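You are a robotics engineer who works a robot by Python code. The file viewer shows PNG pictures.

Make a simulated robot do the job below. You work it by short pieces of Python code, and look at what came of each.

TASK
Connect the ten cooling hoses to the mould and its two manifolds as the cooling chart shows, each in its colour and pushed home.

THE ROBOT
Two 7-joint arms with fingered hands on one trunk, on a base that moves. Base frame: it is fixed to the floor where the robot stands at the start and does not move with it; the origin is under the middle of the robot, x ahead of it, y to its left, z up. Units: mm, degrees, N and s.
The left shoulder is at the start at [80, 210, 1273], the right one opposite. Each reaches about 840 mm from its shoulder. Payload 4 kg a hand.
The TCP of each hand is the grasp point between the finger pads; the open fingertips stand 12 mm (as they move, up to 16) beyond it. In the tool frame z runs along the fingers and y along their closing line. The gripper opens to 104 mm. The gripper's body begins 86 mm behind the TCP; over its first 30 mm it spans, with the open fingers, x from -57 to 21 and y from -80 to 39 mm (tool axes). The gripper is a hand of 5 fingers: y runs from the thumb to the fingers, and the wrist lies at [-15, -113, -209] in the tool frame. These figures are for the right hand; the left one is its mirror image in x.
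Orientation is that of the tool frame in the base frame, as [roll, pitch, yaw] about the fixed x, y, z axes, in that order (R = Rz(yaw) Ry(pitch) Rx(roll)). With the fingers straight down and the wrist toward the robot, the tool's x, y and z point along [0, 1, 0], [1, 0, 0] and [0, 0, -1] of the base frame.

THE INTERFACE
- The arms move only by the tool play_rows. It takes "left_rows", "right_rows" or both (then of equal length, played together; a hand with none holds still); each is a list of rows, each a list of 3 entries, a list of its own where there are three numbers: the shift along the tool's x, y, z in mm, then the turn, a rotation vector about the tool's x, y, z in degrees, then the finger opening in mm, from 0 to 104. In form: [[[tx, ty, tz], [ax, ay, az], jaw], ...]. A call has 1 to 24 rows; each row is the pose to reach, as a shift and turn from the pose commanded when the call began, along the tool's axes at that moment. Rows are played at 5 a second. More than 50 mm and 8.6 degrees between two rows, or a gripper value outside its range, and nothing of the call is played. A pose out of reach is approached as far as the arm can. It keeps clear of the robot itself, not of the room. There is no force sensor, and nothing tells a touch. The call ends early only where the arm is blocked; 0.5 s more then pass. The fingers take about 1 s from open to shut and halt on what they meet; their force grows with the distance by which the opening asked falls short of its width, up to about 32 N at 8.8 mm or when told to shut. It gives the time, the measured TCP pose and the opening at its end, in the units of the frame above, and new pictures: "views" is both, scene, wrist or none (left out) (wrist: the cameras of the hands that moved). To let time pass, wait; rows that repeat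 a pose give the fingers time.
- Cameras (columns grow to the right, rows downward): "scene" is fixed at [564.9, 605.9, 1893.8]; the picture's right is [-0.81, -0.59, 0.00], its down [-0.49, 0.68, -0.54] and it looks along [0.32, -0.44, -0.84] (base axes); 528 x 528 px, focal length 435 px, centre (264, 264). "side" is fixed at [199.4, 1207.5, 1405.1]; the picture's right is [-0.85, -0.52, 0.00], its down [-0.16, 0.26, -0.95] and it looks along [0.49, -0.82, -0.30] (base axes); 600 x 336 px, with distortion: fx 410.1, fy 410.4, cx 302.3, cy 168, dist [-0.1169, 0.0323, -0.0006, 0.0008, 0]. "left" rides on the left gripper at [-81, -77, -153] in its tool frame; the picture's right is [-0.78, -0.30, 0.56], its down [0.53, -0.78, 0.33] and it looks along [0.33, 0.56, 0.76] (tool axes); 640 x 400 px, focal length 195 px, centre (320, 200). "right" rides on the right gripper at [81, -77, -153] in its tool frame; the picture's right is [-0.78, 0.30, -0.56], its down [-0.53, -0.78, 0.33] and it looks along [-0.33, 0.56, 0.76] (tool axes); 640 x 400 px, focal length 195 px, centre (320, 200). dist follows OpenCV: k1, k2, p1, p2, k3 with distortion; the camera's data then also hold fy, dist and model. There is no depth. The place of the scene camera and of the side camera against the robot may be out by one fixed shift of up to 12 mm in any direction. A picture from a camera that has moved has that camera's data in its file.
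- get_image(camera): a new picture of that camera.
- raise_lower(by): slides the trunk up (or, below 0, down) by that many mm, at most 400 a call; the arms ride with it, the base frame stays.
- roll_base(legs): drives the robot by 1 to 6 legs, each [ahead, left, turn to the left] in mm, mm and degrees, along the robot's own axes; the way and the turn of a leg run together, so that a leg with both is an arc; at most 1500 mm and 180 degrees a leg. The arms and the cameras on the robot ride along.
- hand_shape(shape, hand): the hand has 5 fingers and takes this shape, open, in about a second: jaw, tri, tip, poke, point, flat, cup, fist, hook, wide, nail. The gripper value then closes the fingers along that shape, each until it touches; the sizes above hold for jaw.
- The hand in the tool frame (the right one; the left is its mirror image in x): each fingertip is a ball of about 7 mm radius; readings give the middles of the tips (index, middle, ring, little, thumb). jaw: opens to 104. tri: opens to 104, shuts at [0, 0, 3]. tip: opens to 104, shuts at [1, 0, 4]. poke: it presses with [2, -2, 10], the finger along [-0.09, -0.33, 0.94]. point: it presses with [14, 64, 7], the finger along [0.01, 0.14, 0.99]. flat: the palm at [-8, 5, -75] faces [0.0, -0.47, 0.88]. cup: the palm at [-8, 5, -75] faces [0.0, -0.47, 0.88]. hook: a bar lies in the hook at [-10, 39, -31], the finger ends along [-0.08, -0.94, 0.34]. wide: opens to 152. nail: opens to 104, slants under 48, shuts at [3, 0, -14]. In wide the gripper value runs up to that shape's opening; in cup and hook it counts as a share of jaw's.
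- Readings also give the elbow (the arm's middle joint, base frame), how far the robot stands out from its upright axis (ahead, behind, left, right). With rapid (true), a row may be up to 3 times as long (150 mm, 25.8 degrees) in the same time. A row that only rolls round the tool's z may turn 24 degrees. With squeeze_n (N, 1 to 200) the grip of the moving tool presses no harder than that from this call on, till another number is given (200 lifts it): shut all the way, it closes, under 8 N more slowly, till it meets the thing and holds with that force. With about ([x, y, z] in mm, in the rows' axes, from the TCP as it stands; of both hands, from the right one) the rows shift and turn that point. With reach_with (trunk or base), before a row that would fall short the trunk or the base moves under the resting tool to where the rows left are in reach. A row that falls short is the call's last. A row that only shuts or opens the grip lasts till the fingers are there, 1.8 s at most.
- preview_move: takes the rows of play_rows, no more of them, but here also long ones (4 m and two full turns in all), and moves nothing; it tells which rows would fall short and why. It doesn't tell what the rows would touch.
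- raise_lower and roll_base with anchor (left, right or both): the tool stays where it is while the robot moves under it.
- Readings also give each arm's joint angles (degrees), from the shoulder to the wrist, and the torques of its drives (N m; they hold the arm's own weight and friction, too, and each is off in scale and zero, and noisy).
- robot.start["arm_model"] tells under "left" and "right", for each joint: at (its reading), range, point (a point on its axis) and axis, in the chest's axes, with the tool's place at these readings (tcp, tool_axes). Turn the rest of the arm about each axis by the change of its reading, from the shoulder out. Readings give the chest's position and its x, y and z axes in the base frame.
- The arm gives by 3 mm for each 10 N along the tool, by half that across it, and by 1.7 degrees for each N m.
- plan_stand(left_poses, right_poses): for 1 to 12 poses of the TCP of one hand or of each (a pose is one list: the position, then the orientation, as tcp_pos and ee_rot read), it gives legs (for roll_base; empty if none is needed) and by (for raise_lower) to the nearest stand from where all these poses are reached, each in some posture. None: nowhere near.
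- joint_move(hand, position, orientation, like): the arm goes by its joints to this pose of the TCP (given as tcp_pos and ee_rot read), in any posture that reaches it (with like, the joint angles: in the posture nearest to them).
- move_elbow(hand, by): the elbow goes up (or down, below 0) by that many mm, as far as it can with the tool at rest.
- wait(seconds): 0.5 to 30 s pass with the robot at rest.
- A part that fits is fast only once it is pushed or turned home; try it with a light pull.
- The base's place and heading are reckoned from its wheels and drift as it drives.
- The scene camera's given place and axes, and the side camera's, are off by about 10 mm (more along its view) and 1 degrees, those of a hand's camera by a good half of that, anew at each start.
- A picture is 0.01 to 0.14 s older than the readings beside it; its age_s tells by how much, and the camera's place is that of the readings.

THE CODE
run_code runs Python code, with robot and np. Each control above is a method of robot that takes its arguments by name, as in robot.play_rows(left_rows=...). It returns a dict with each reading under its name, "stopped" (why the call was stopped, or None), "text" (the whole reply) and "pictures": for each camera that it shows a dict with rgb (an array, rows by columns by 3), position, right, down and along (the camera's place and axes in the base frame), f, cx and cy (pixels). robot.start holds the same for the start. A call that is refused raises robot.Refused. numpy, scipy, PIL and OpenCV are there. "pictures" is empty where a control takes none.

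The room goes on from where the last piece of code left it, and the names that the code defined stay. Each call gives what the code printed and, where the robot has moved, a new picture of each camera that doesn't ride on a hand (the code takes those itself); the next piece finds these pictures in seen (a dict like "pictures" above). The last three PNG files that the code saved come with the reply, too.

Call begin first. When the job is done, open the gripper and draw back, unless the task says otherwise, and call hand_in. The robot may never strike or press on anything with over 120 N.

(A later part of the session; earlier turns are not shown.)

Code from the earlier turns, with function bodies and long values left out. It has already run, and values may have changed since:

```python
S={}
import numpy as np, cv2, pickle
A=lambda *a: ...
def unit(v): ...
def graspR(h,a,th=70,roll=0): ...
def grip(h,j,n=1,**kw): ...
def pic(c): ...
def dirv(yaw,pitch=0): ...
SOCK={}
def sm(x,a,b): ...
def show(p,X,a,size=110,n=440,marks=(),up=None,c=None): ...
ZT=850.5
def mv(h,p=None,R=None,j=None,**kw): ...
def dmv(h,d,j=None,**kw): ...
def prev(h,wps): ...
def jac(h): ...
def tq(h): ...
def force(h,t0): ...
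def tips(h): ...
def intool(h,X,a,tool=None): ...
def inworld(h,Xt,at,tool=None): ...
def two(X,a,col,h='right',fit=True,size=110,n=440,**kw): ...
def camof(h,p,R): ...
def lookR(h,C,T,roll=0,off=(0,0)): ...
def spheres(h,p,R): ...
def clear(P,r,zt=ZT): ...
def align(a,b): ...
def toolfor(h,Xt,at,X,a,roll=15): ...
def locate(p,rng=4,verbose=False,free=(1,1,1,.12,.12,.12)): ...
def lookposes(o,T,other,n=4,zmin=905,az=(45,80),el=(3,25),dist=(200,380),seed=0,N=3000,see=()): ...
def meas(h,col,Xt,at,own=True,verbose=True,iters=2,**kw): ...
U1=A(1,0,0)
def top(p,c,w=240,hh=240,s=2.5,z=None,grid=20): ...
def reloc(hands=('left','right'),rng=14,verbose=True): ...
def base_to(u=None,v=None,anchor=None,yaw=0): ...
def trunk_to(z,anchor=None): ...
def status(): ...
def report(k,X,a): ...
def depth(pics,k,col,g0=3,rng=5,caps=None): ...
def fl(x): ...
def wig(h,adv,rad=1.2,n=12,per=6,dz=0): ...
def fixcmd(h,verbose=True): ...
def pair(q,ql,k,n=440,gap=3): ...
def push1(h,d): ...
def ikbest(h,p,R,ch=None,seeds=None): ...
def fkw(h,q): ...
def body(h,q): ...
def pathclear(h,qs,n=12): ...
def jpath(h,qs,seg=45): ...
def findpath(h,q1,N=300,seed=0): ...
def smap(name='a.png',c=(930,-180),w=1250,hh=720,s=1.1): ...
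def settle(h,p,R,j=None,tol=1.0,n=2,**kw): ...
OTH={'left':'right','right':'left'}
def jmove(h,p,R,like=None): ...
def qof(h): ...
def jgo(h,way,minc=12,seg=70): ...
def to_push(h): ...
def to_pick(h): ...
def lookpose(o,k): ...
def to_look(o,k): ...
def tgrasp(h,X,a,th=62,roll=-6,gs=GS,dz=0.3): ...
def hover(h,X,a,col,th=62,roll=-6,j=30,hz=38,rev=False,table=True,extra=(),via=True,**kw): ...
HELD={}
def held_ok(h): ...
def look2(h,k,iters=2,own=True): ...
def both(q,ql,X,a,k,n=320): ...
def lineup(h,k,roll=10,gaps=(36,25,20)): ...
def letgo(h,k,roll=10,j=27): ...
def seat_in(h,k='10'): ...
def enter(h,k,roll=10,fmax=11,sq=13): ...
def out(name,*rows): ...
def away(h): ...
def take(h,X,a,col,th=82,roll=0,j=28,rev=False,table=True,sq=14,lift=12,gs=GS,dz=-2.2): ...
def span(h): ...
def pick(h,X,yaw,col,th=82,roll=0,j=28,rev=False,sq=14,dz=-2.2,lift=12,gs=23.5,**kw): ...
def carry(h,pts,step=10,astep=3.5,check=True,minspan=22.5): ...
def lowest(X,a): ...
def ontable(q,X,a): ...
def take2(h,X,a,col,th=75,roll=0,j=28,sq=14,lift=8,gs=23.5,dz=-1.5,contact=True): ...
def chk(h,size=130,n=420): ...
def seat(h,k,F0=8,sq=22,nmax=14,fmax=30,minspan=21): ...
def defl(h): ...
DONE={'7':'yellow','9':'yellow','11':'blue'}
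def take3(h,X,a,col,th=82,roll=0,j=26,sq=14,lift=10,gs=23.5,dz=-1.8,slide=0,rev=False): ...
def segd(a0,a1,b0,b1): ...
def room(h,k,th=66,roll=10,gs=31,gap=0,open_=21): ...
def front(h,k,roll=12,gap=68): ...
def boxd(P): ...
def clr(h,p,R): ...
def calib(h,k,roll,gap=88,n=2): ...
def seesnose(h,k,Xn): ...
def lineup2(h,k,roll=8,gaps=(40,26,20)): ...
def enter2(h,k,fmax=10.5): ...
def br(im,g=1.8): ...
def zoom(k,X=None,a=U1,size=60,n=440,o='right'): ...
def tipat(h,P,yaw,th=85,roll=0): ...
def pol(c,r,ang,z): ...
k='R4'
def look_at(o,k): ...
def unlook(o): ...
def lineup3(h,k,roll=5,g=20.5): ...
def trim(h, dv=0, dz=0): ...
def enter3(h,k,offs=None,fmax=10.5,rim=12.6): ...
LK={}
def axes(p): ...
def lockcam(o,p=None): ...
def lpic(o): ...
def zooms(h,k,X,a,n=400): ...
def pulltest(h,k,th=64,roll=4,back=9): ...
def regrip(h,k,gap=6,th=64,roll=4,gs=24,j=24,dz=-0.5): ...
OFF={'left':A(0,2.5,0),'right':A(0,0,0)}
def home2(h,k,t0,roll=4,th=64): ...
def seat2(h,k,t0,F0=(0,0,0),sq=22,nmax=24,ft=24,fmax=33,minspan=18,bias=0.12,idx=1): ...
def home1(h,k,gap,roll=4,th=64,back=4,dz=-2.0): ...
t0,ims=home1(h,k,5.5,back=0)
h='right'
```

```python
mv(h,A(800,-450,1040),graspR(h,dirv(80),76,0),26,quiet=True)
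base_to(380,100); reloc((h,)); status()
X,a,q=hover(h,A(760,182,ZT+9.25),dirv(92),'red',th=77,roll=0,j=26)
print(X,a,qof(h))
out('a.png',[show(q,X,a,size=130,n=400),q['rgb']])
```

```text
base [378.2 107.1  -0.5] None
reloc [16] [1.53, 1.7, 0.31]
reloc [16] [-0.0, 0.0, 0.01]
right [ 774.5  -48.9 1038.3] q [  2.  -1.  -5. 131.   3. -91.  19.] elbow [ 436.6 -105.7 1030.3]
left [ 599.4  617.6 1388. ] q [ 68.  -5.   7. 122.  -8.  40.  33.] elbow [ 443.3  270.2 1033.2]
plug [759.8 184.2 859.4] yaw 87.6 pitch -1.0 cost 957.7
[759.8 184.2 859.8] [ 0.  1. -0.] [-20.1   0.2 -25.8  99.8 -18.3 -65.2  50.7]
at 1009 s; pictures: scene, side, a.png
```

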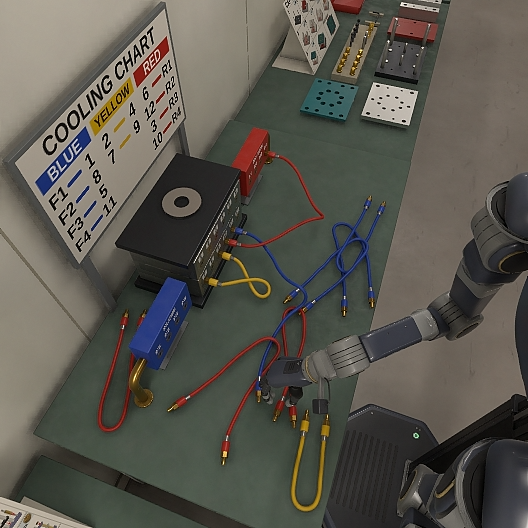

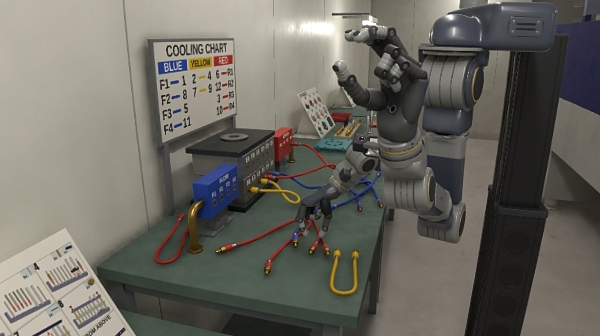

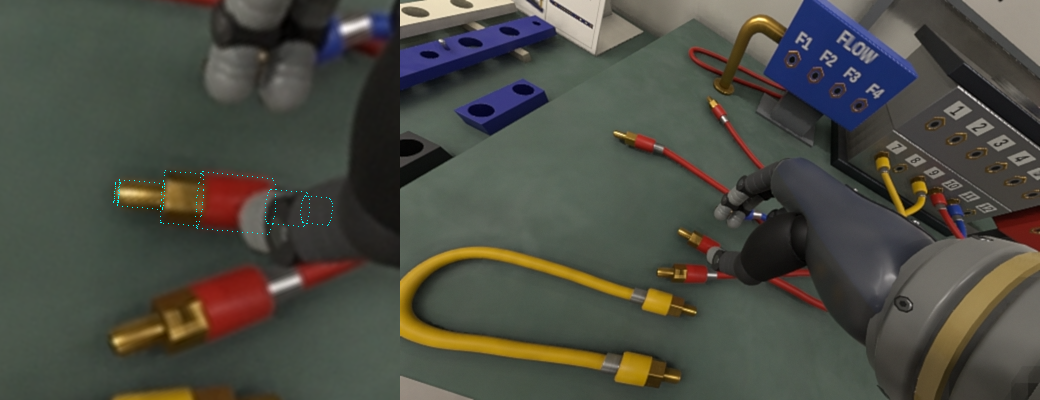

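```python
ims=take3(h,X,a,'red',th=77,j=24,dz=-1.5,slide=14)
out('a.png',ims); print(HELD[h],qof(h))
```

```text
grasp error along -3.5 side 0.1, plug above tips -2.4
   grasp error along -2.4 side 0.7, plug above tips -3.1
   grasp error along 2.0 side -0.0, plug above tips -1.0
   took: span 27.6 [[9.1, 11.9, 4.9], [-8.9, 14.5, 3.1], [-1.2, -14.4, 2.4]]
(array([24.5, -0.4, 10.4]), array([1. , 0. , 0.2]), 'red') [-21.2  -1.  -26.7  94.6 -23.7 -61.7  59.7]
at 1015 s; pictures: scene, side, a.png
```

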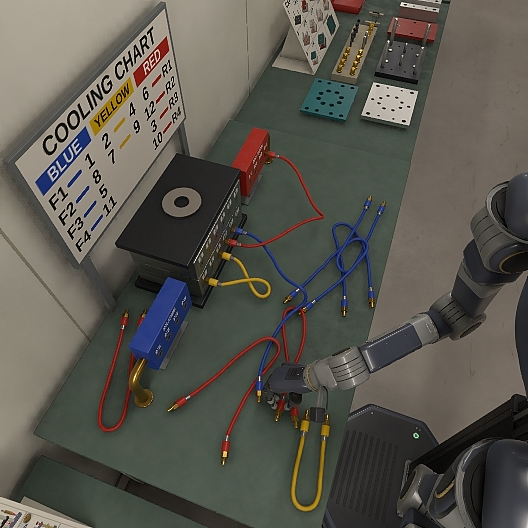

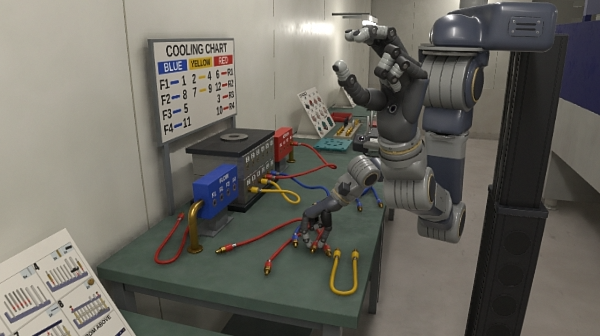

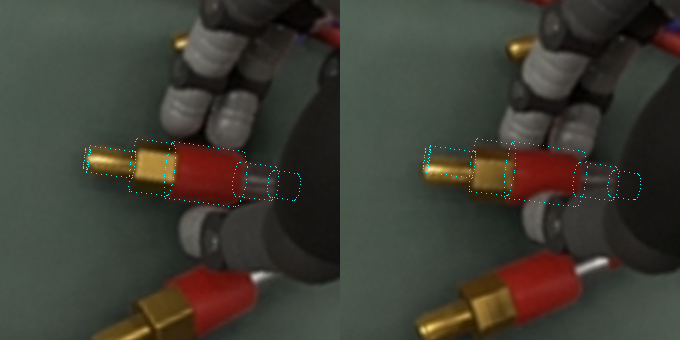

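```python
carry(h,[(A(758,212,882),dirv(90,6),0),(A(752,255,895),dirv(92,10),0),(A(745,300,912),dirv(94,13),0)],minspan=23.5)
base_to(330,200,anchor=h); print(span(h),qof(h))
q=pic(h); X,a=inworld(h,*HELD[h][:2]); out('a.png',[show(q,X,a,size=130,n=400),q['rgb']]); smap('b.png',c=(850,50),w=760,hh=520,s=1.2)
```

```text
spans [27.6, 27.6, 27.6] at [748.4 273.9 910.7] q [-28.  10. -31.  89. -15. -57.  69.]
base [325.  198.8  -0.2] None
27.75 [-14.6   2.5 -21.9  95.5  -0.6 -53.1  41.9]
at 1023 s; pictures: scene, side, a.png, b.png
```

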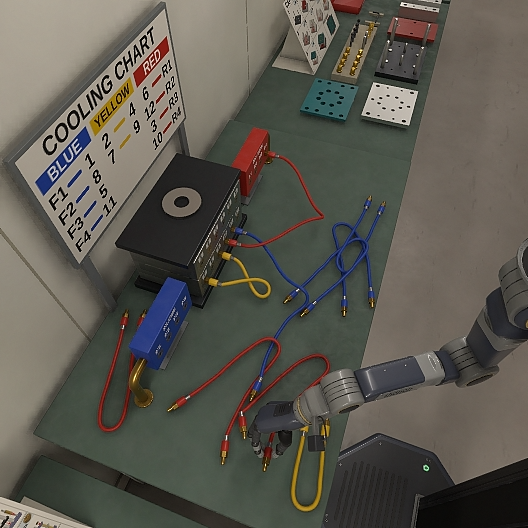

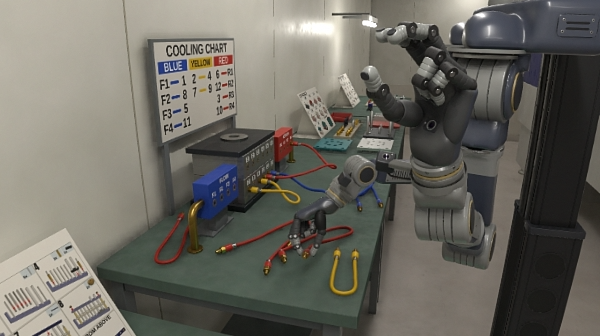

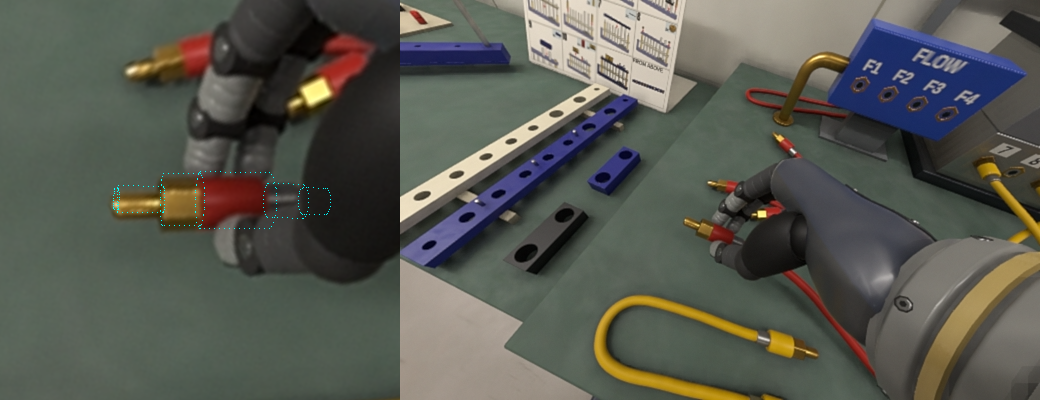

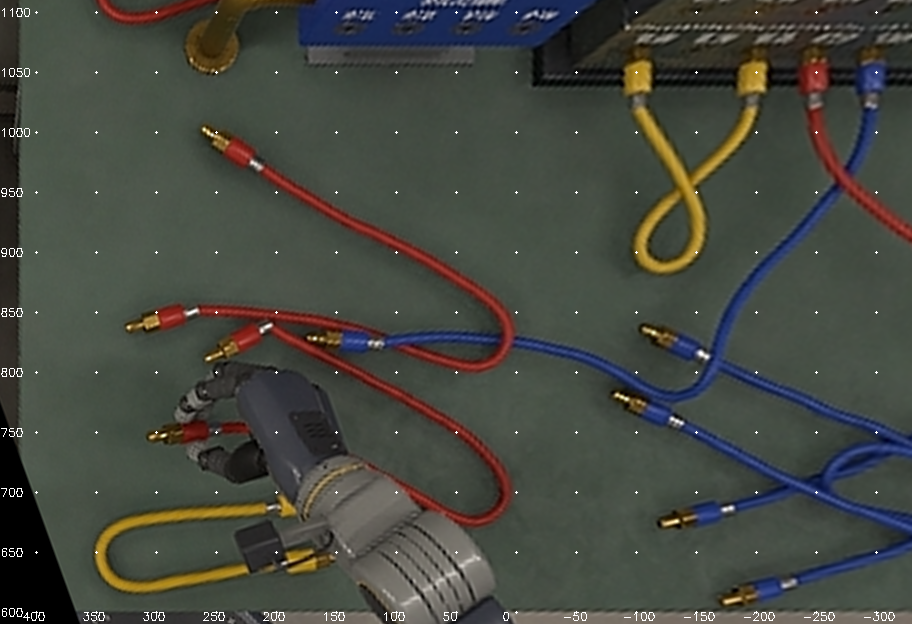

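```python
carry(h,[(A(750,285,990),dirv(92,30),0),(A(755,240,1090),dirv(88,48),0),(A(765,190,1200),dirv(75,62),0),(A(780,150,1320),dirv(55,70),0)],minspan=23.5,step=16,astep=4)
i1=pic('side')['rgb']
carry(h,[(A(790,130,1440),dirv(35,74),0),(A(800,110,1550),dirv(20,76),0)],minspan=23.5,step=16,astep=4)
q=pic(h); X,a=inworld(h,*HELD[h][:2]); out('a.png',[show(q,X,a,size=130,n=336),i1]); status()
```

```text
spans [27.8, 27.2, 27.3, 27.3] at [ 772.8  139.7 1297.8] q [ -4.  10. -12. 142.   2. -66.  87.]
   spans [27.4, 27.4] at [ 789.7  109.1 1524.5] q [ -40.   73.   -6.  117.  -59. -100.   84.]
right [ 789.7  109.1 1524.5] q [ -40.   73.   -6.  117.  -59. -100.   84.] elbow [ 625.2  166.  1226.2]
left [ 550.   712.5 1388.1] q [ 68.  -5.   7. 122.  -9.  40.  33.] elbow [ 394.1  369.6 1033.6]
at 1037 s; pictures: scene, side, a.png
```

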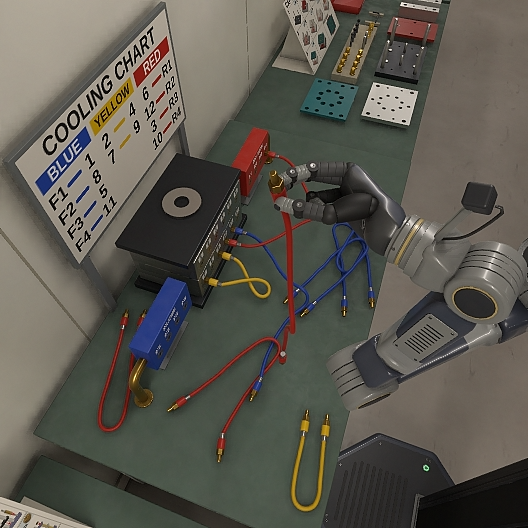

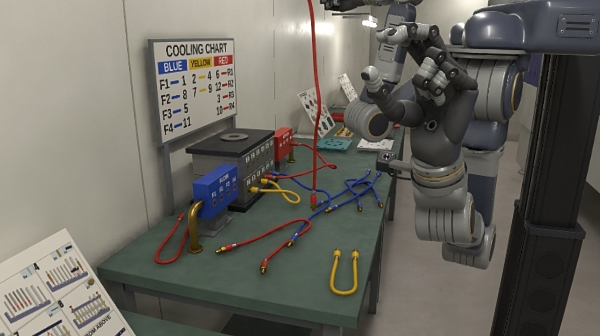

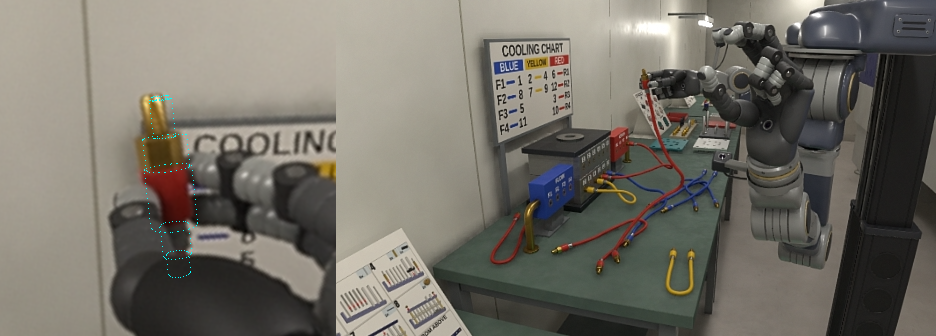

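```python
def pray(p,x,y):
    if p.get('dist') is not None and np.any(np.array(p['dist'])!=0):
        K=np.array([[p['f'],0,p['cx']],[0,p.get('fy',p['f']),p['cy']],[0,0,1.]]); n=cv2.undistortPoints(np.array([[[x,y]]],float),K,np.array(p['dist'],float))[0,0]
    else: n=((x-p['cx'])/p['f'],(y-p['cy'])/p['f'])
    return A(p['position']),unit(A(p['right'])*n[0]+A(p['down'])*n[1]+A(p['along']))
def tri3(*obs):
    M=np.zeros((3,3)); b=np.zeros(3); rs=[pray(*o) for o in obs]
    for c,d in rs: P=np.eye(3)-np.outer(d,d); M+=P; b+=P@c
    X=np.linalg.solve(M,b); return X,[round(float(np.linalg.norm(np.cross(X-c,d))),1) for c,d in rs]
ps=pic('scene'); pd=pic('side'); print([k_ for k_ in pd if k_!='rgb'])
def crop(p,x,y,r=40,s=5): return cv2.resize(p['rgb'][max(0,y-r):y+r,max(0,x-r):x+r],None,fx=s,fy=s,interpolation=cv2.INTER_CUBIC)
print(tri3((ps,283,354),(pd,314,194)))
out('a.png',[crop(ps,283,354),crop(pd,314,194)])
```

```text
['position', 'right', 'down', 'along', 'f', 'cx', 'cy', 'fy', 'dist', 'model', 'age_s', 'nom', 'cam']
(array([773.2,  90.3, 997.1]), [3.6, 3.6])
at 1041 s; pictures: a.png
```

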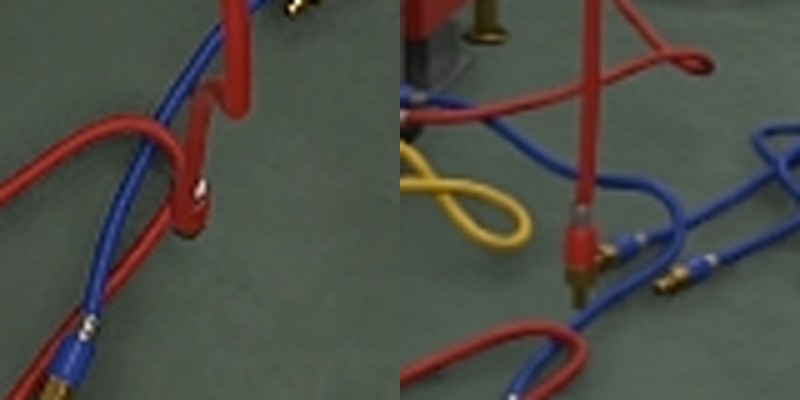

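```python
dmv(h,[-15,0,25],g=0,quiet=True)
base_to(325,-480); robot.wait(seconds=1.5); print(span(h)); status()
ps=pic('scene'); pd=pic('side')
```

```text
base [ 328.2 -473.6    0. ] None
26.6
right [ 776.4 -569.3 1549.1] q [ -46.   78.   -4.  116.  -64. -100.   79.] elbow [ 615.7 -476.2 1248.4]
left [ 551.3   35.4 1390.1] q [ 68.  -5.   7. 122.  -8.  40.  33.] elbow [ 389.5 -306.9 1034.9]
at 1054 s; pictures: scene, side
```

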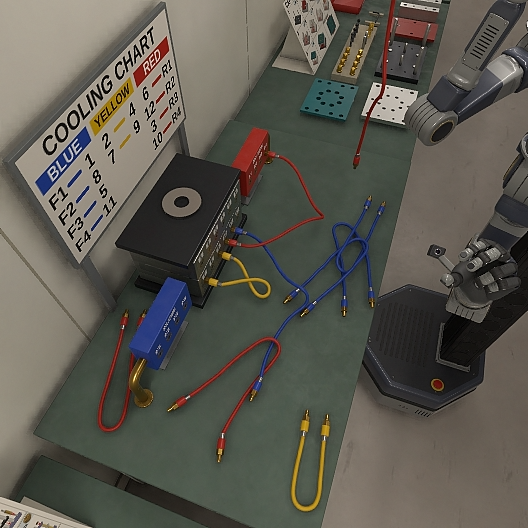

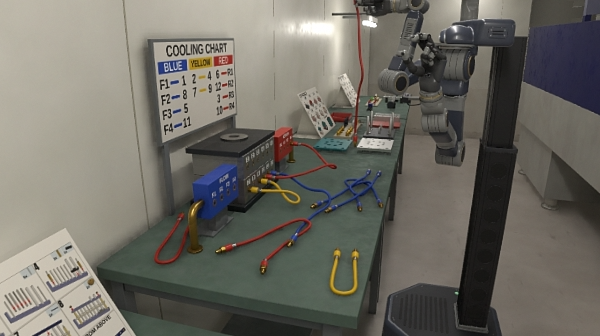

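```python
carry(h,[(A(860,-600,1540),dirv(20,76),0),(A(900,-615,1490),dirv(20,76),0)],minspan=23.5,step=14,astep=4); robot.wait(seconds=1)
carry(h,[(A(895,-612,1455),dirv(20,76),0),(A(835,-590,1415),dirv(20,74),0),(A(785,-555,1345),dirv(18,70),0),(A(770,-490,1250),dirv(14,60),0)],minspan=23.5,step=14,astep=4)
smap('b.png',c=(850,-430),w=760,hh=520,s=1.2)
```

```text
spans [27.2, 27.2] at [ 889.8 -615.1 1464.2] q [-34.  58.  12. 115. -45. -78.  88.]
   spans [27.4, 27.4, 27.5, 27.0] at [ 753.5 -493.5 1229.4] q [ -62.   20.   -3.  117.  -80. -100.  124.]
at 1071 s; pictures: scene, side, b.png
```

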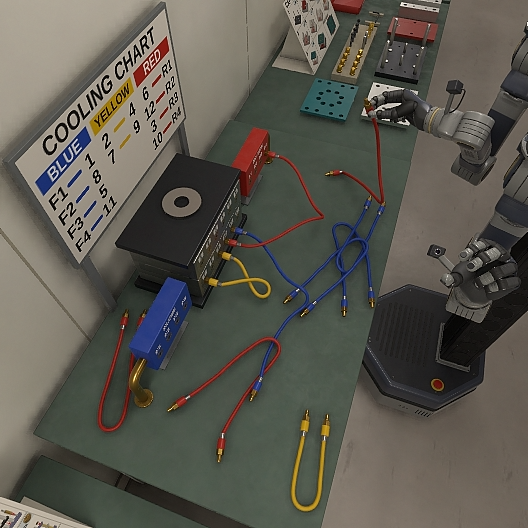

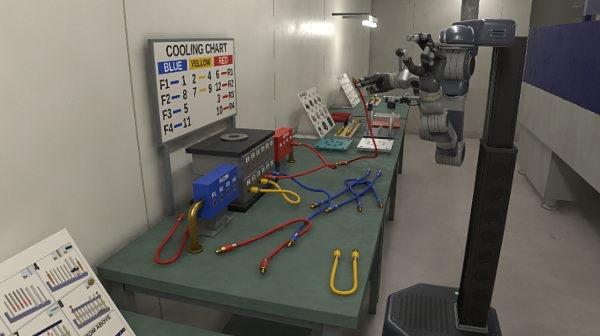

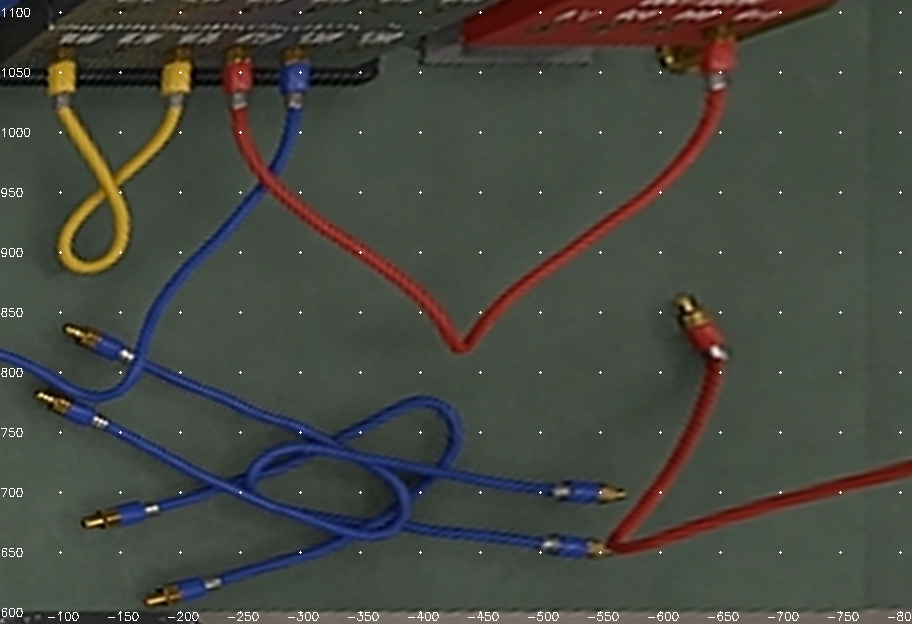

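```python
k='12'
carry(h,[(A(825,-420,1150),dirv(12,44),0),(A(880,-360,1065),dirv(8,26),3)],minspan=23.5,step=14,astep=4)
base_to(440,-290,anchor=h); print(qof(h),span(h))
carry(h,[(A(925,-318,995),dirv(3,12),6),(A(950,-303,950),dirv(0,4),8)],minspan=23.5,step=12,astep=4)
base_to(478,-265,anchor=h); reloc((h,)); status()
q=pic(h); X,a=inworld(h,*HELD[h][:2]); out('a.png',[show(q,X,a,size=130,n=400),q['rgb']]); smap('b.png',c=(850,-430),w=760,hh=520,s=1.2)
```

```text
spans [27.1, 26.6] at [ 855.7 -360.5 1056.8] q [ -59.   48.    8.   59.  -57. -100.  134.]
base [ 437.1 -287.2   -0.3] None
[ -58.4   12.     8.1  111.3  -56.3 -109.4  118.6] 26.85
   spans [27.0, 27.0] at [ 924.  -300.8  953.1] q [ -51.   34.   16.   72.  -44. -106.  122.]
base [ 480.6 -267.8   -0.5] None
reloc [9] [-2.47, 4.19, 0.19]
reloc [9] [-0.04, 0.02, 0.0]
right [ 922.  -297.1  952.9] q [ -54.   26.   16.   83.  -42. -110.  122.] elbow [ 615.9 -381.7 1052. ]
left [ 696.9  247.2 1388.4] q [ 68.  -5.   7. 122.  -8.  40.  33.] elbow [ 539.8  -97.4 1036.3]
at 1087 s; pictures: scene, side, a.png, b.png
```

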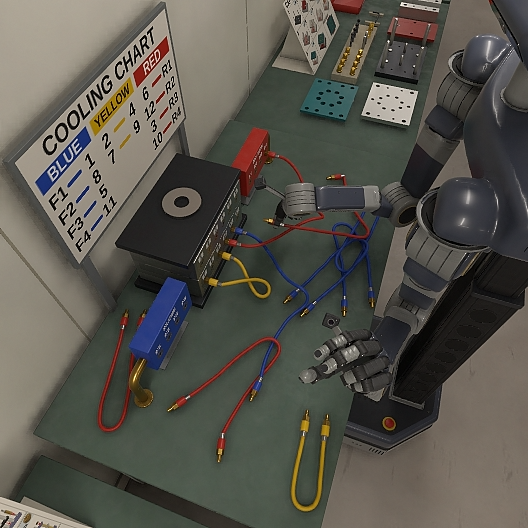

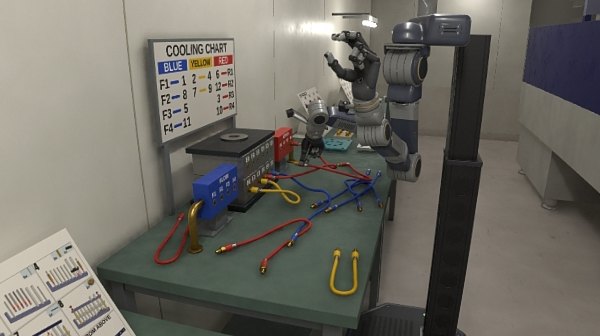

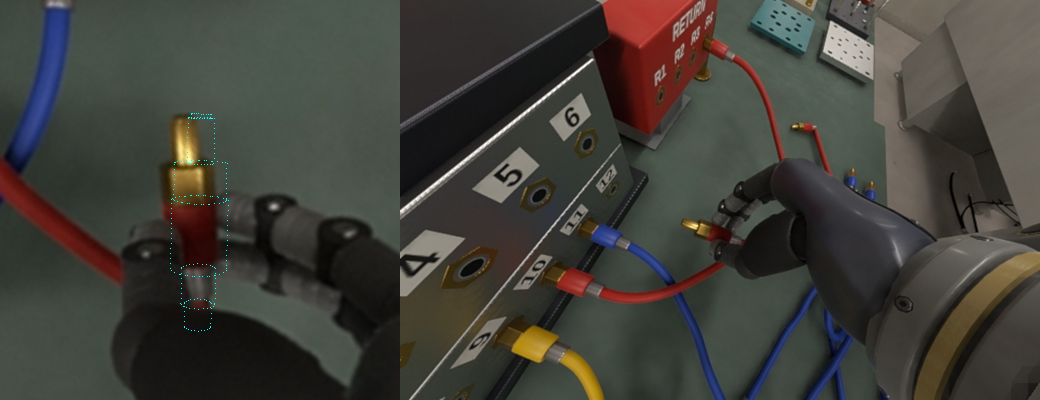

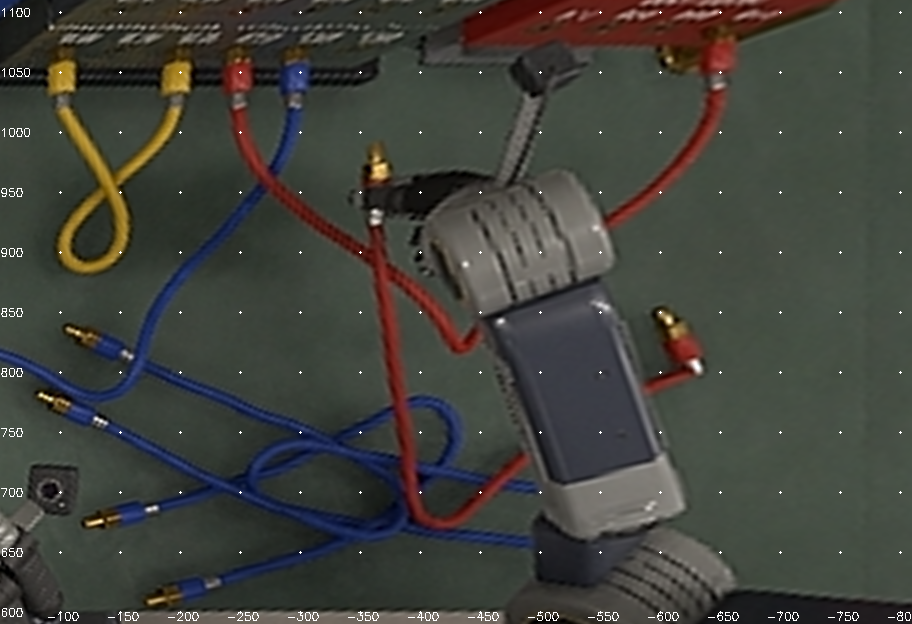

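```python
def prep(h,k,roll):
    o=OTH[h]; carry(h,[(SOCK[k]-A(90,0,-10),U1,roll)],minspan=22)
    look_at(o,k); i0=calib(h,k,roll); lockcam(o); OFF[h]=np.zeros(3)
    Xt,at,col=HELD[h]; p,R=toolfor(h,Xt,at,SOCK[k]-A(4,0,0),U1,roll); print('   clearance',min(clr(h,p,R)),'room',room(h,k,roll=4,open_=19.5))
    return i0
i0=prep(h,k,10)
ims=lineup3(h,k,10)
out('a.png',[i0,np.vstack(ims[:2])[::1],ims[2]])
```

```text
spans [27.5] at [ 928.8 -302.9  931.3] q [ -51.   26.   18.   80.  -39. -108.  120.]
   spans [27.5] at [ 933.6 -302.3  925.9] q [ -51.   26.   18.   78.  -39. -107.  120.]
   12 gap 88.5 tip dv 8.0 dz 7.4 yaw 4.6 pitch 2.2 | th 78 side -5 w 12.1 lab 5/7
   spans [27.5] at [ 937.2 -306.6  922.8] q [ -50.   29.   20.   75.  -39. -108.  122.]
   12 gap 83.5 tip dv -0.5 dz 4.5 yaw 2.0 pitch 2.7 | th 80 side -7 w 12.1 lab 5/7
   lock left [0.7 0.2 0.4] [ 0.1 -0.  -0. ]
   clearance 12.0 room {'11': 6.9}
   12 gap 47.5 tip dv -1.7 dz -1.0 yaw -2.5 pitch -2.0 | th 79 side -4 w 11.2 lab 2/7
   tip [-5.9  0.1  0.4] span 27.0
at 1096 s; pictures: scene, side, a.png
```

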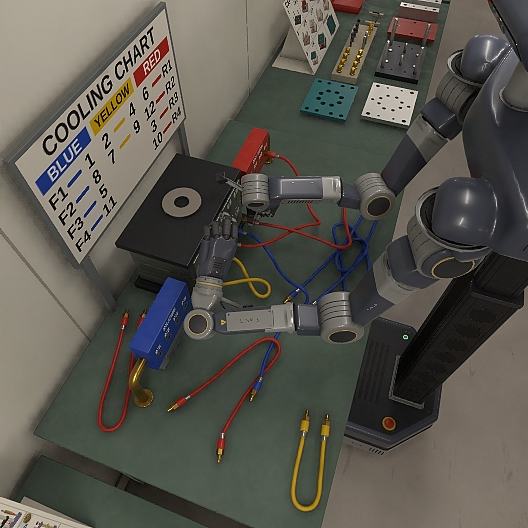

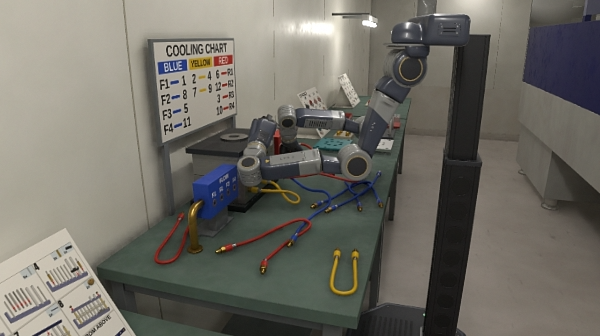

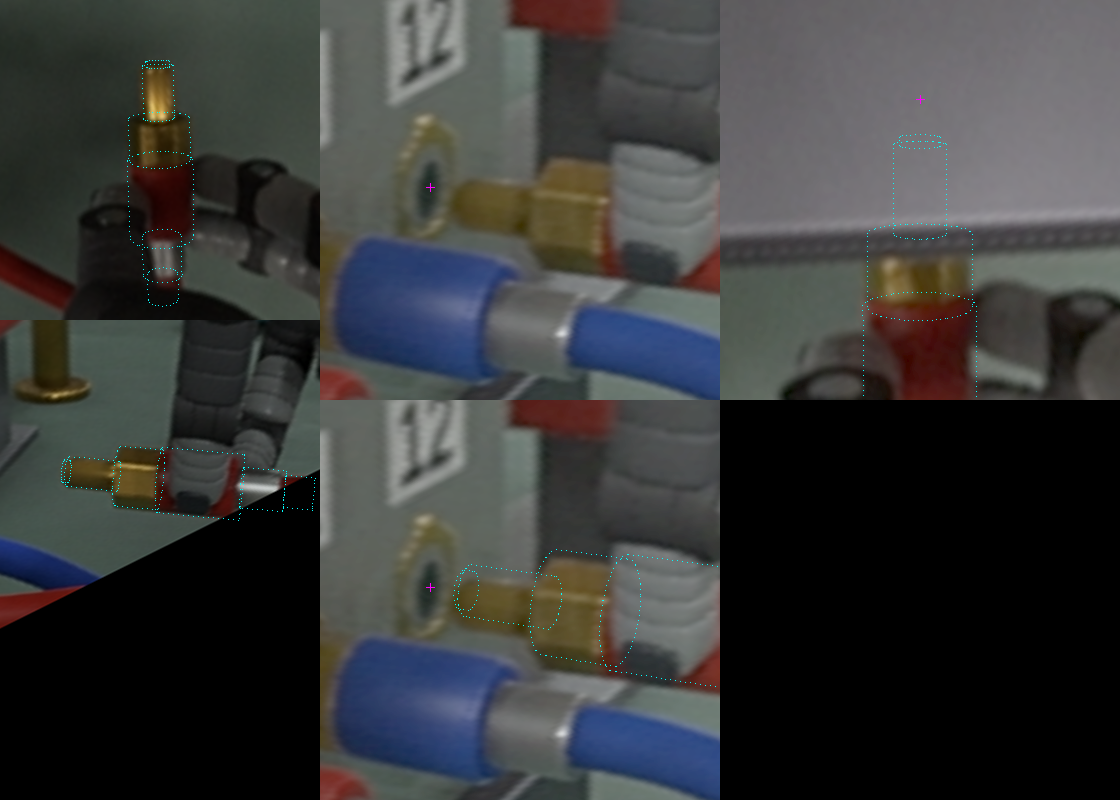

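```python
trim(h,0,-2.1)
g=enter3(h,k); z=zooms(h,k,SOCK[k]-A(6,0,0),U1)
if g is not None and g<8.5:
    t0,ims=home1(h,k,6); out('a.png',[z[0]]+ims)
else: out('a.png',z)
```

```text
try [0. 0.] 16.9(-1.0,-0.7)F-0 15.3(1.1,-0.0)F2 13.2(0.1,0.8)F0 12.9(-0.8,-0.1)F2 11.3(-1.3,-0.1)F3 9.6(-0.6,-0.5)F5
   enter 8:F[7, 2, 0] s27 7:F[6, 1, 0] s27 4:F[7, 0, 0] s27 4:F[10, 0, 0] s26 3:F[13, 0, 0] s26
   regrip off [ 1.6 -3.   0. ] err [-0.7 -0.5 -0.1]
   span 25.4 [[9.7, 11.6, 4.7], [-9.4, 11.2, 3.2], [0.4, -14.0, 3.2]] [-0.1  2.   0.8] [[4.2, 8.5], [4.8, 6.5]]
at 1111 s; pictures: scene, side, a.png
```

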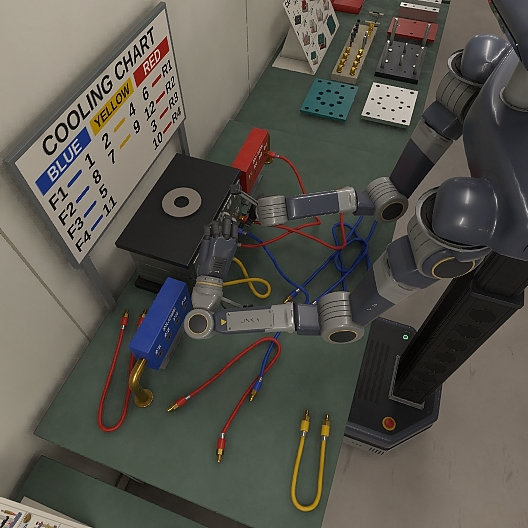

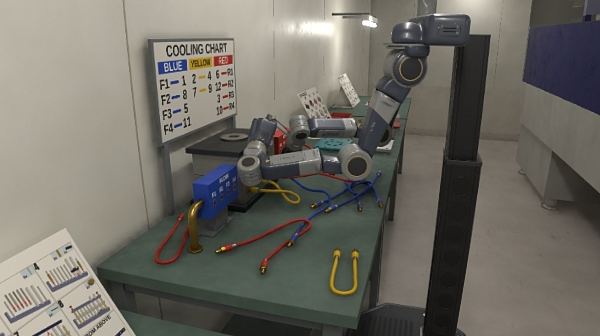

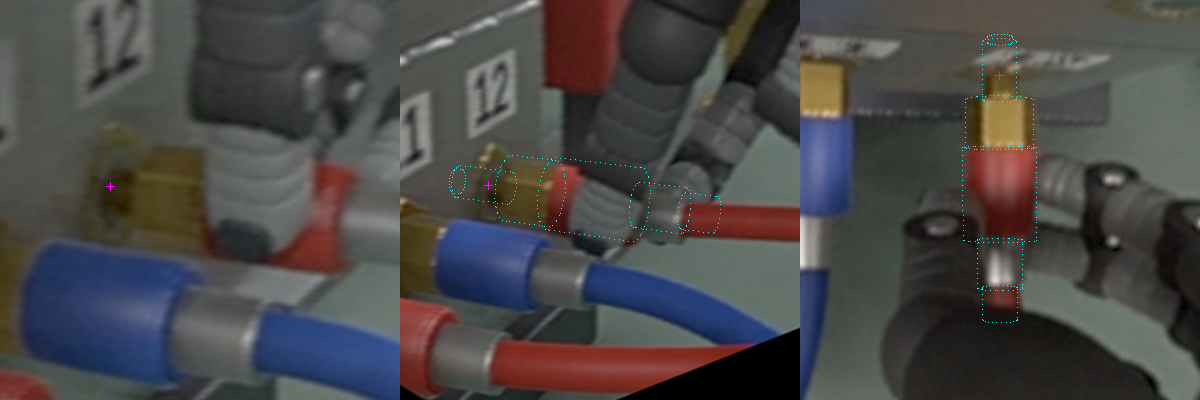

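```python
def seat2(h,k,t0,F0=(0,0,0),sq=22,nmax=24,ft=24,fmax=33,minspan=18,bias=0.12,g0=6):
    col=HELD[h][2]; o=OTH[h]; grip(h,0,squeeze_n=sq); ok=0; log=[]; side=-1 if h=='left' else 1
    F=force(h,t0)+A(F0); wig=[(0,-1),(0,1),(side,0),(-side,0)]; w=0; cum=np.zeros(2); wo=np.zeros(2); Fm=0; ds=[]
    for i in range(nmax):
        e=F[1:]-A(side*bias*max(F[0],0),-0.05*max(F[0],0)); e=np.sign(e)*np.maximum(np.abs(e)-0.7,0)
        new=np.clip(cum-0.3*e,[-3.5,-1.8],[3.5,1.5]); lat=new-cum; cum=new
        ax=2. if F[0]<ft-6 else (1.2 if F[0]<ft else 0)
        if ok: ax=1.2 if F[0]<ft else 0
        if ax==0: wn=A(wig[w%4])*1.4; lat=lat+wn-wo; wo=wn; w+=1; ft+=0.7
        push1(h,[ax,lat[0],lat[1]]); F=force(h,t0)+A(F0); ql=lpic(o); d=depth([ql],k,col,5,7)[0][1]; Fm=max(Fm,F[0]); ds.append(d)
        log.append('%.1f:F%s s%.0f t%.0f'%(d,F.round(0).astype(int).tolist(),span(h),tips(h)[2][0]))
        if len(ds)>3: d=d-np.median(ds[:3])+g0+0.3
        if len(ds)>3 and d<=2.0: ok+=1
        if (ok>=2 and F[0]>18) or ok>=4 or F[0]>fmax or span(h)<minspan or abs(tips(h)[2][0])>9 or F[0]<Fm-12: break
    print('   seat',' | '.join(log),'cum',cum); return d,F,ql
out('a.png',home2(h,k,t0)); print(DONE)
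```

```text
seat 8.8:F[4, 1, -1] s24 t-0 | 8.2:F[9, 1, -2] s25 t-0 | 8.0:F[12, 1, -1] s25 t-0 | 8.0:F[15, 2, -1] s25 t-0 | 8.0:F[17, 2, -1] s25 t-2 | 7.5:F[20, 3, -1] s25 t-2 | 7.5:F[21, 3, -2] s26 t-1 | 7.5:F[23, 2, -2] s25 t-3 | 7.2:F[25, 2, -2] s25 t-3 | 7.0:F[25, 4, -4] s25 t-3 | 7.2:F[28, 3, -2] s25 t-3 | 6.2:F[26, 3, 0] s25 t-3 | 6.2:F[25, 6, -3] s25 t-3 | 6.5:F[28, 5, -2] s25 t-3 | 6.0:F[27, 2, -1] s25 t-5 | 8.2:F[29, 2, -2] s25 t-5 | 5.0:F[20, 4, -5] s26 t-8 | 7.8:F[22, 4, -6] s25 t-8 | 7.5:F[24, 4, -7] s24 t-9 | 7.8:F[24, 4, -6] s24 t-9 | 7.2:F[25, 3, -6] s25 t-9 cum [-1.7  1.5]
NOT HOME
{'7': 'yellow', '9': 'yellow', '11': 'blue', '10': 'red', 'R4': 'red'}
at 1122 s; pictures: scene, side, a.png
```

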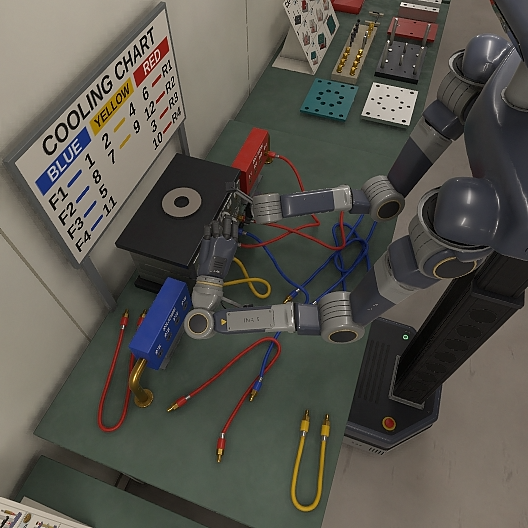

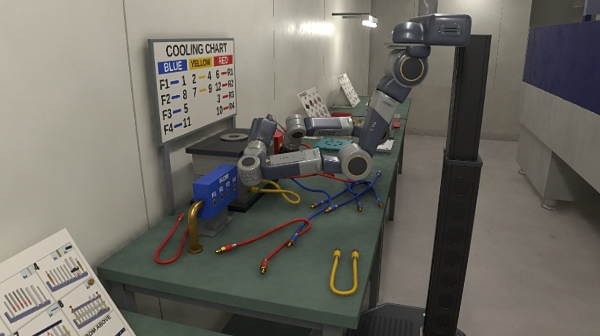

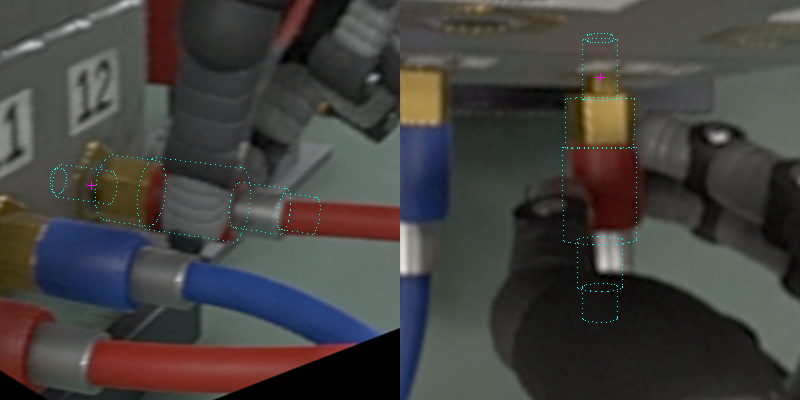

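```python
def home1(h,k,gap,roll=4,th=64,back=4,dz=-2.0,gs=32):
    col=HELD[h][2]
    if back: push1(h,[-back,0,0])
    grip(h,17); grip(h,24)
    Xt,at=regrip(h,k,gap=gap,gs=gs,dz=dz,roll=roll,th=th); HELD[h]=(Xt,at,col)
    t0=tq(h); grip(h,0,n=2,squeeze_n=14); ql=lpic(OTH[h]); q=locate(pic(h)); print('   span',span(h),tips(h),force(h,t0),fl(depth([ql,q],k,col,5,6)))
    Xs=SOCK[k]-A(gap,0,0)
    return t0,[br(show(ql,Xs,U1,100,400,[SOCK[k]],c=Xs-A(25,0,0),up=(0,0,1)),1.4),br(show(q,Xs,U1,100,400,[SOCK[k]],c=Xs-A(25,0,0),up=(1,0,0)),1.4)]
def home2(h,k,t0,roll=4,th=64,**kw):
    d,F,ql=seat2(h,k,t0,**kw)
    if d<=2.2: return pulltest(h,k,th=th,roll=roll,back=0.42*F[0])
    print('NOT HOME'); Xs=SOCK[k]-A(d,0,0); q=locate(pic(h)); push1(h,[-0.4*F[0],0,0])
    return [br(show(ql,Xs,U1,100,400,[SOCK[k]],c=Xs-A(25,0,0),up=(0,0,1)),1.4),br(show(q,Xs,U1,100,400,[SOCK[k]],c=Xs-A(25,0,0),up=(1,0,0)),1.4)]
grip(h,24); dmv(h,[-10,0,0],step=6,g=0,quiet=True,check=False); lockcam('left')
t0,ims=home1(h,k,5.5,back=0)
out('a.png',ims+home2(h,k,t0,sq=29,bias=0.18,g0=5.5,fmax=36)); print(DONE)
```

```text
lock left [1.9 1.  2.1] [0.2 0.  0.1]
   regrip off [ 2.2 -2.1  0. ] err [-0.2  0.8  0.1]
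   span 26.1 [[8.7, 13.8, 4.2], [-9.4, 12.4, 2.9], [-0.1, -13.0, 3.6]] [-0.6 -0.3 -0.7] [[6.2, 5.5], [3.5, 5.2]]
   seat 5.5:F[3, -1, -1] s25 t-1 | 4.5:F[9, 0, -3] s24 t-1 | 4.5:F[13, 0, -2] s24 t-1 | 4.0:F[16, 2, 0] s24 t-1 | 3.2:F[21, 2, -2] s25 t-2 | 2.8:F[23, 2, -3] s24 t-2 | 2.5:F[22, 2, -1] s24 t-2 | 2.8:F[23, 4, -2] s24 t-2 | 3.8:F[26, 1, -2] s24 t-2 | 3.8:F[27, 5, -4] s24 t-2 | 0.0:F[20, 3, 0] s25 t-2 | 0.0:F[23, 3, -1] s25 t-2 cum [3.  1.5]
   regrip off [ 0.3 -0.1  0. ] err [-1.1 -0.9  0.1]
   pull F[-7, 1, 1] F[-10, 0, 2] F[-13, 1, 2] span 26.4
   gap [[-0.2, 0.0], [-1.2, 0.2]] labels 7 2
{'7': 'yellow', '9': 'yellow', '11': 'blue', '10': 'red', 'R4': 'red', '12': 'red'}
at 1149 s; pictures: scene, side, a.png
```

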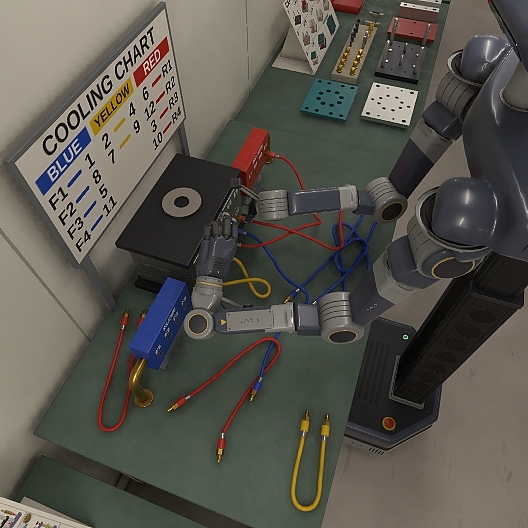

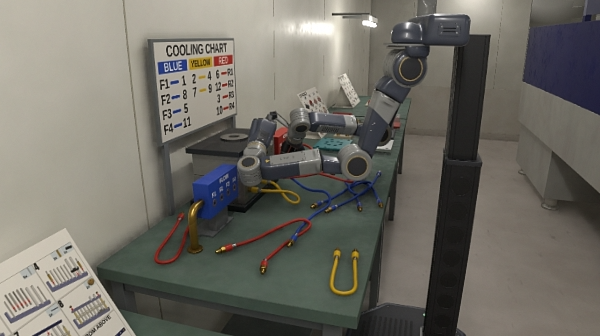

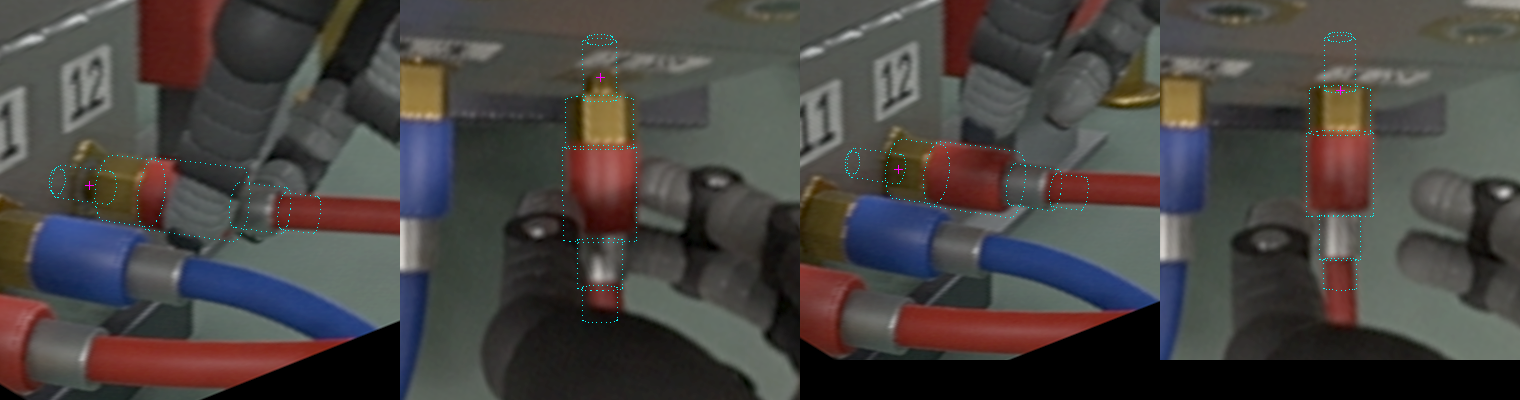

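```python
seat2.__defaults__=((0,0,0),29,24,24,36,18,0.18,6)
def leave(h,p,yaw):
    dmv(h,[-30,0,40],g=0,quiet=True); unlook(OTH[h]); LK.clear()
    mv(h,A(p),graspR(h,dirv(yaw),76,0),26,quiet=True)
leave(h,(900,-330,1040),20)
base_to(450,-450); reloc((h,)); status()
q=locate(pic(h)); out('a.png',top(q,(830,-520),480,360,2.0)); smap('b.png',c=(850,-430),w=760,hh=520,s=1.1)
```

```text
base [ 449.1 -450.5   -0.1] None
reloc [4] [0.31, 3.09, -0.18]
reloc [4] [0.0, 0.01, 0.0]
right [ 873.4 -514.2 1040.9] q [ -59.   25.   20.  102.  -54. -115.   87.] elbow [ 581.8 -561.7 1051.3]
left [ 672.8   61.9 1389.8] q [ 71.  -5.   4. 122.  -9.  40.  34.] elbow [ 518.9 -280.5 1034.5]
at 1156 s; pictures: scene, side, a.png, b.png
```

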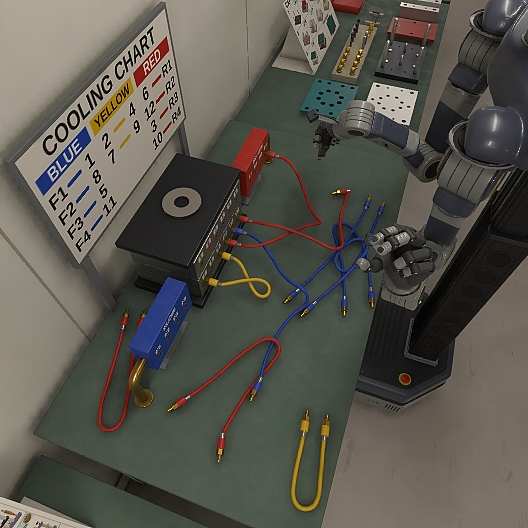

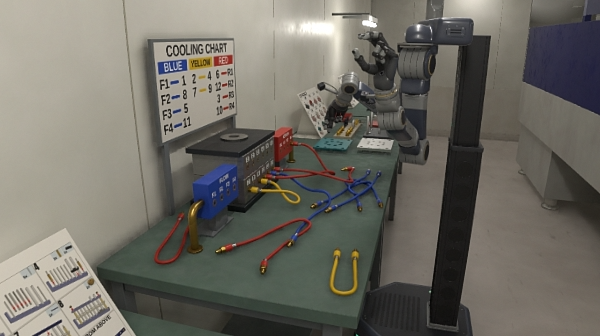

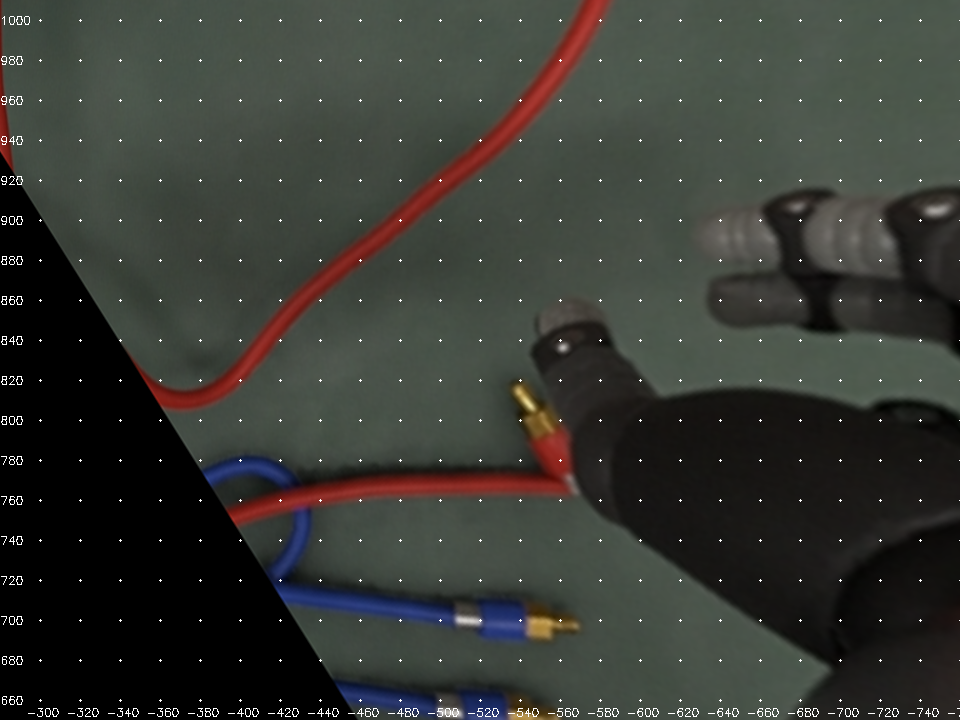

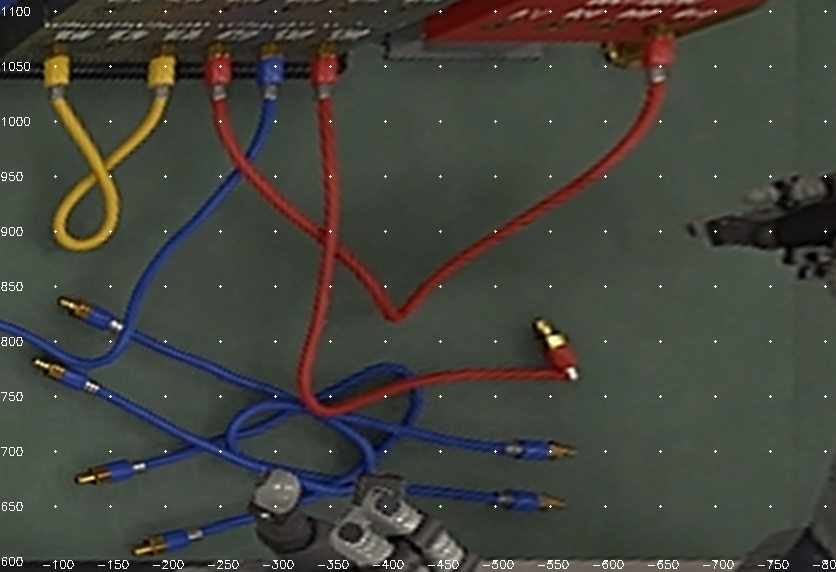

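```python
base_to(370,-470); reloc((h,))
X,a,q=hover(h,A(806,-545,ZT+9.25),dirv(27),'red',th=77,roll=0,j=24)
ims=[show(q,X,a,n=340)]+take3(h,X,a,'red',th=77,j=23,dz=-2.2,slide=15)
out('a.png',ims); print(HELD[h],qof(h))
```

```text
base [ 373.9 -473.5   -0.2] None
reloc [3] [-1.73, -0.07, -0.05]
reloc [3] [0.02, -0.01, -0.02]
plug [ 804.3 -544.9  859.5] yaw 27.8 pitch -0.6 cost 175.7
   grasp error along -2.7 side 0.7, plug above tips 0.1
   grasp error along -3.5 side 0.8, plug above tips -0.5
   grasp error along -3.7 side 0.8, plug above tips -0.7
   took: span 28.1 [[8.9, 12.7, 5.0], [-9.3, 15.0, 4.0], [0.2, -14.3, 4.0]]
(array([19. , -1.3,  8.7]), array([ 1. , -0. ,  0.2]), 'red') [-59.9   3.4  19.4  91.5 -39.9 -91.  104.6]
at 1165 s; pictures: scene, side, a.png
```

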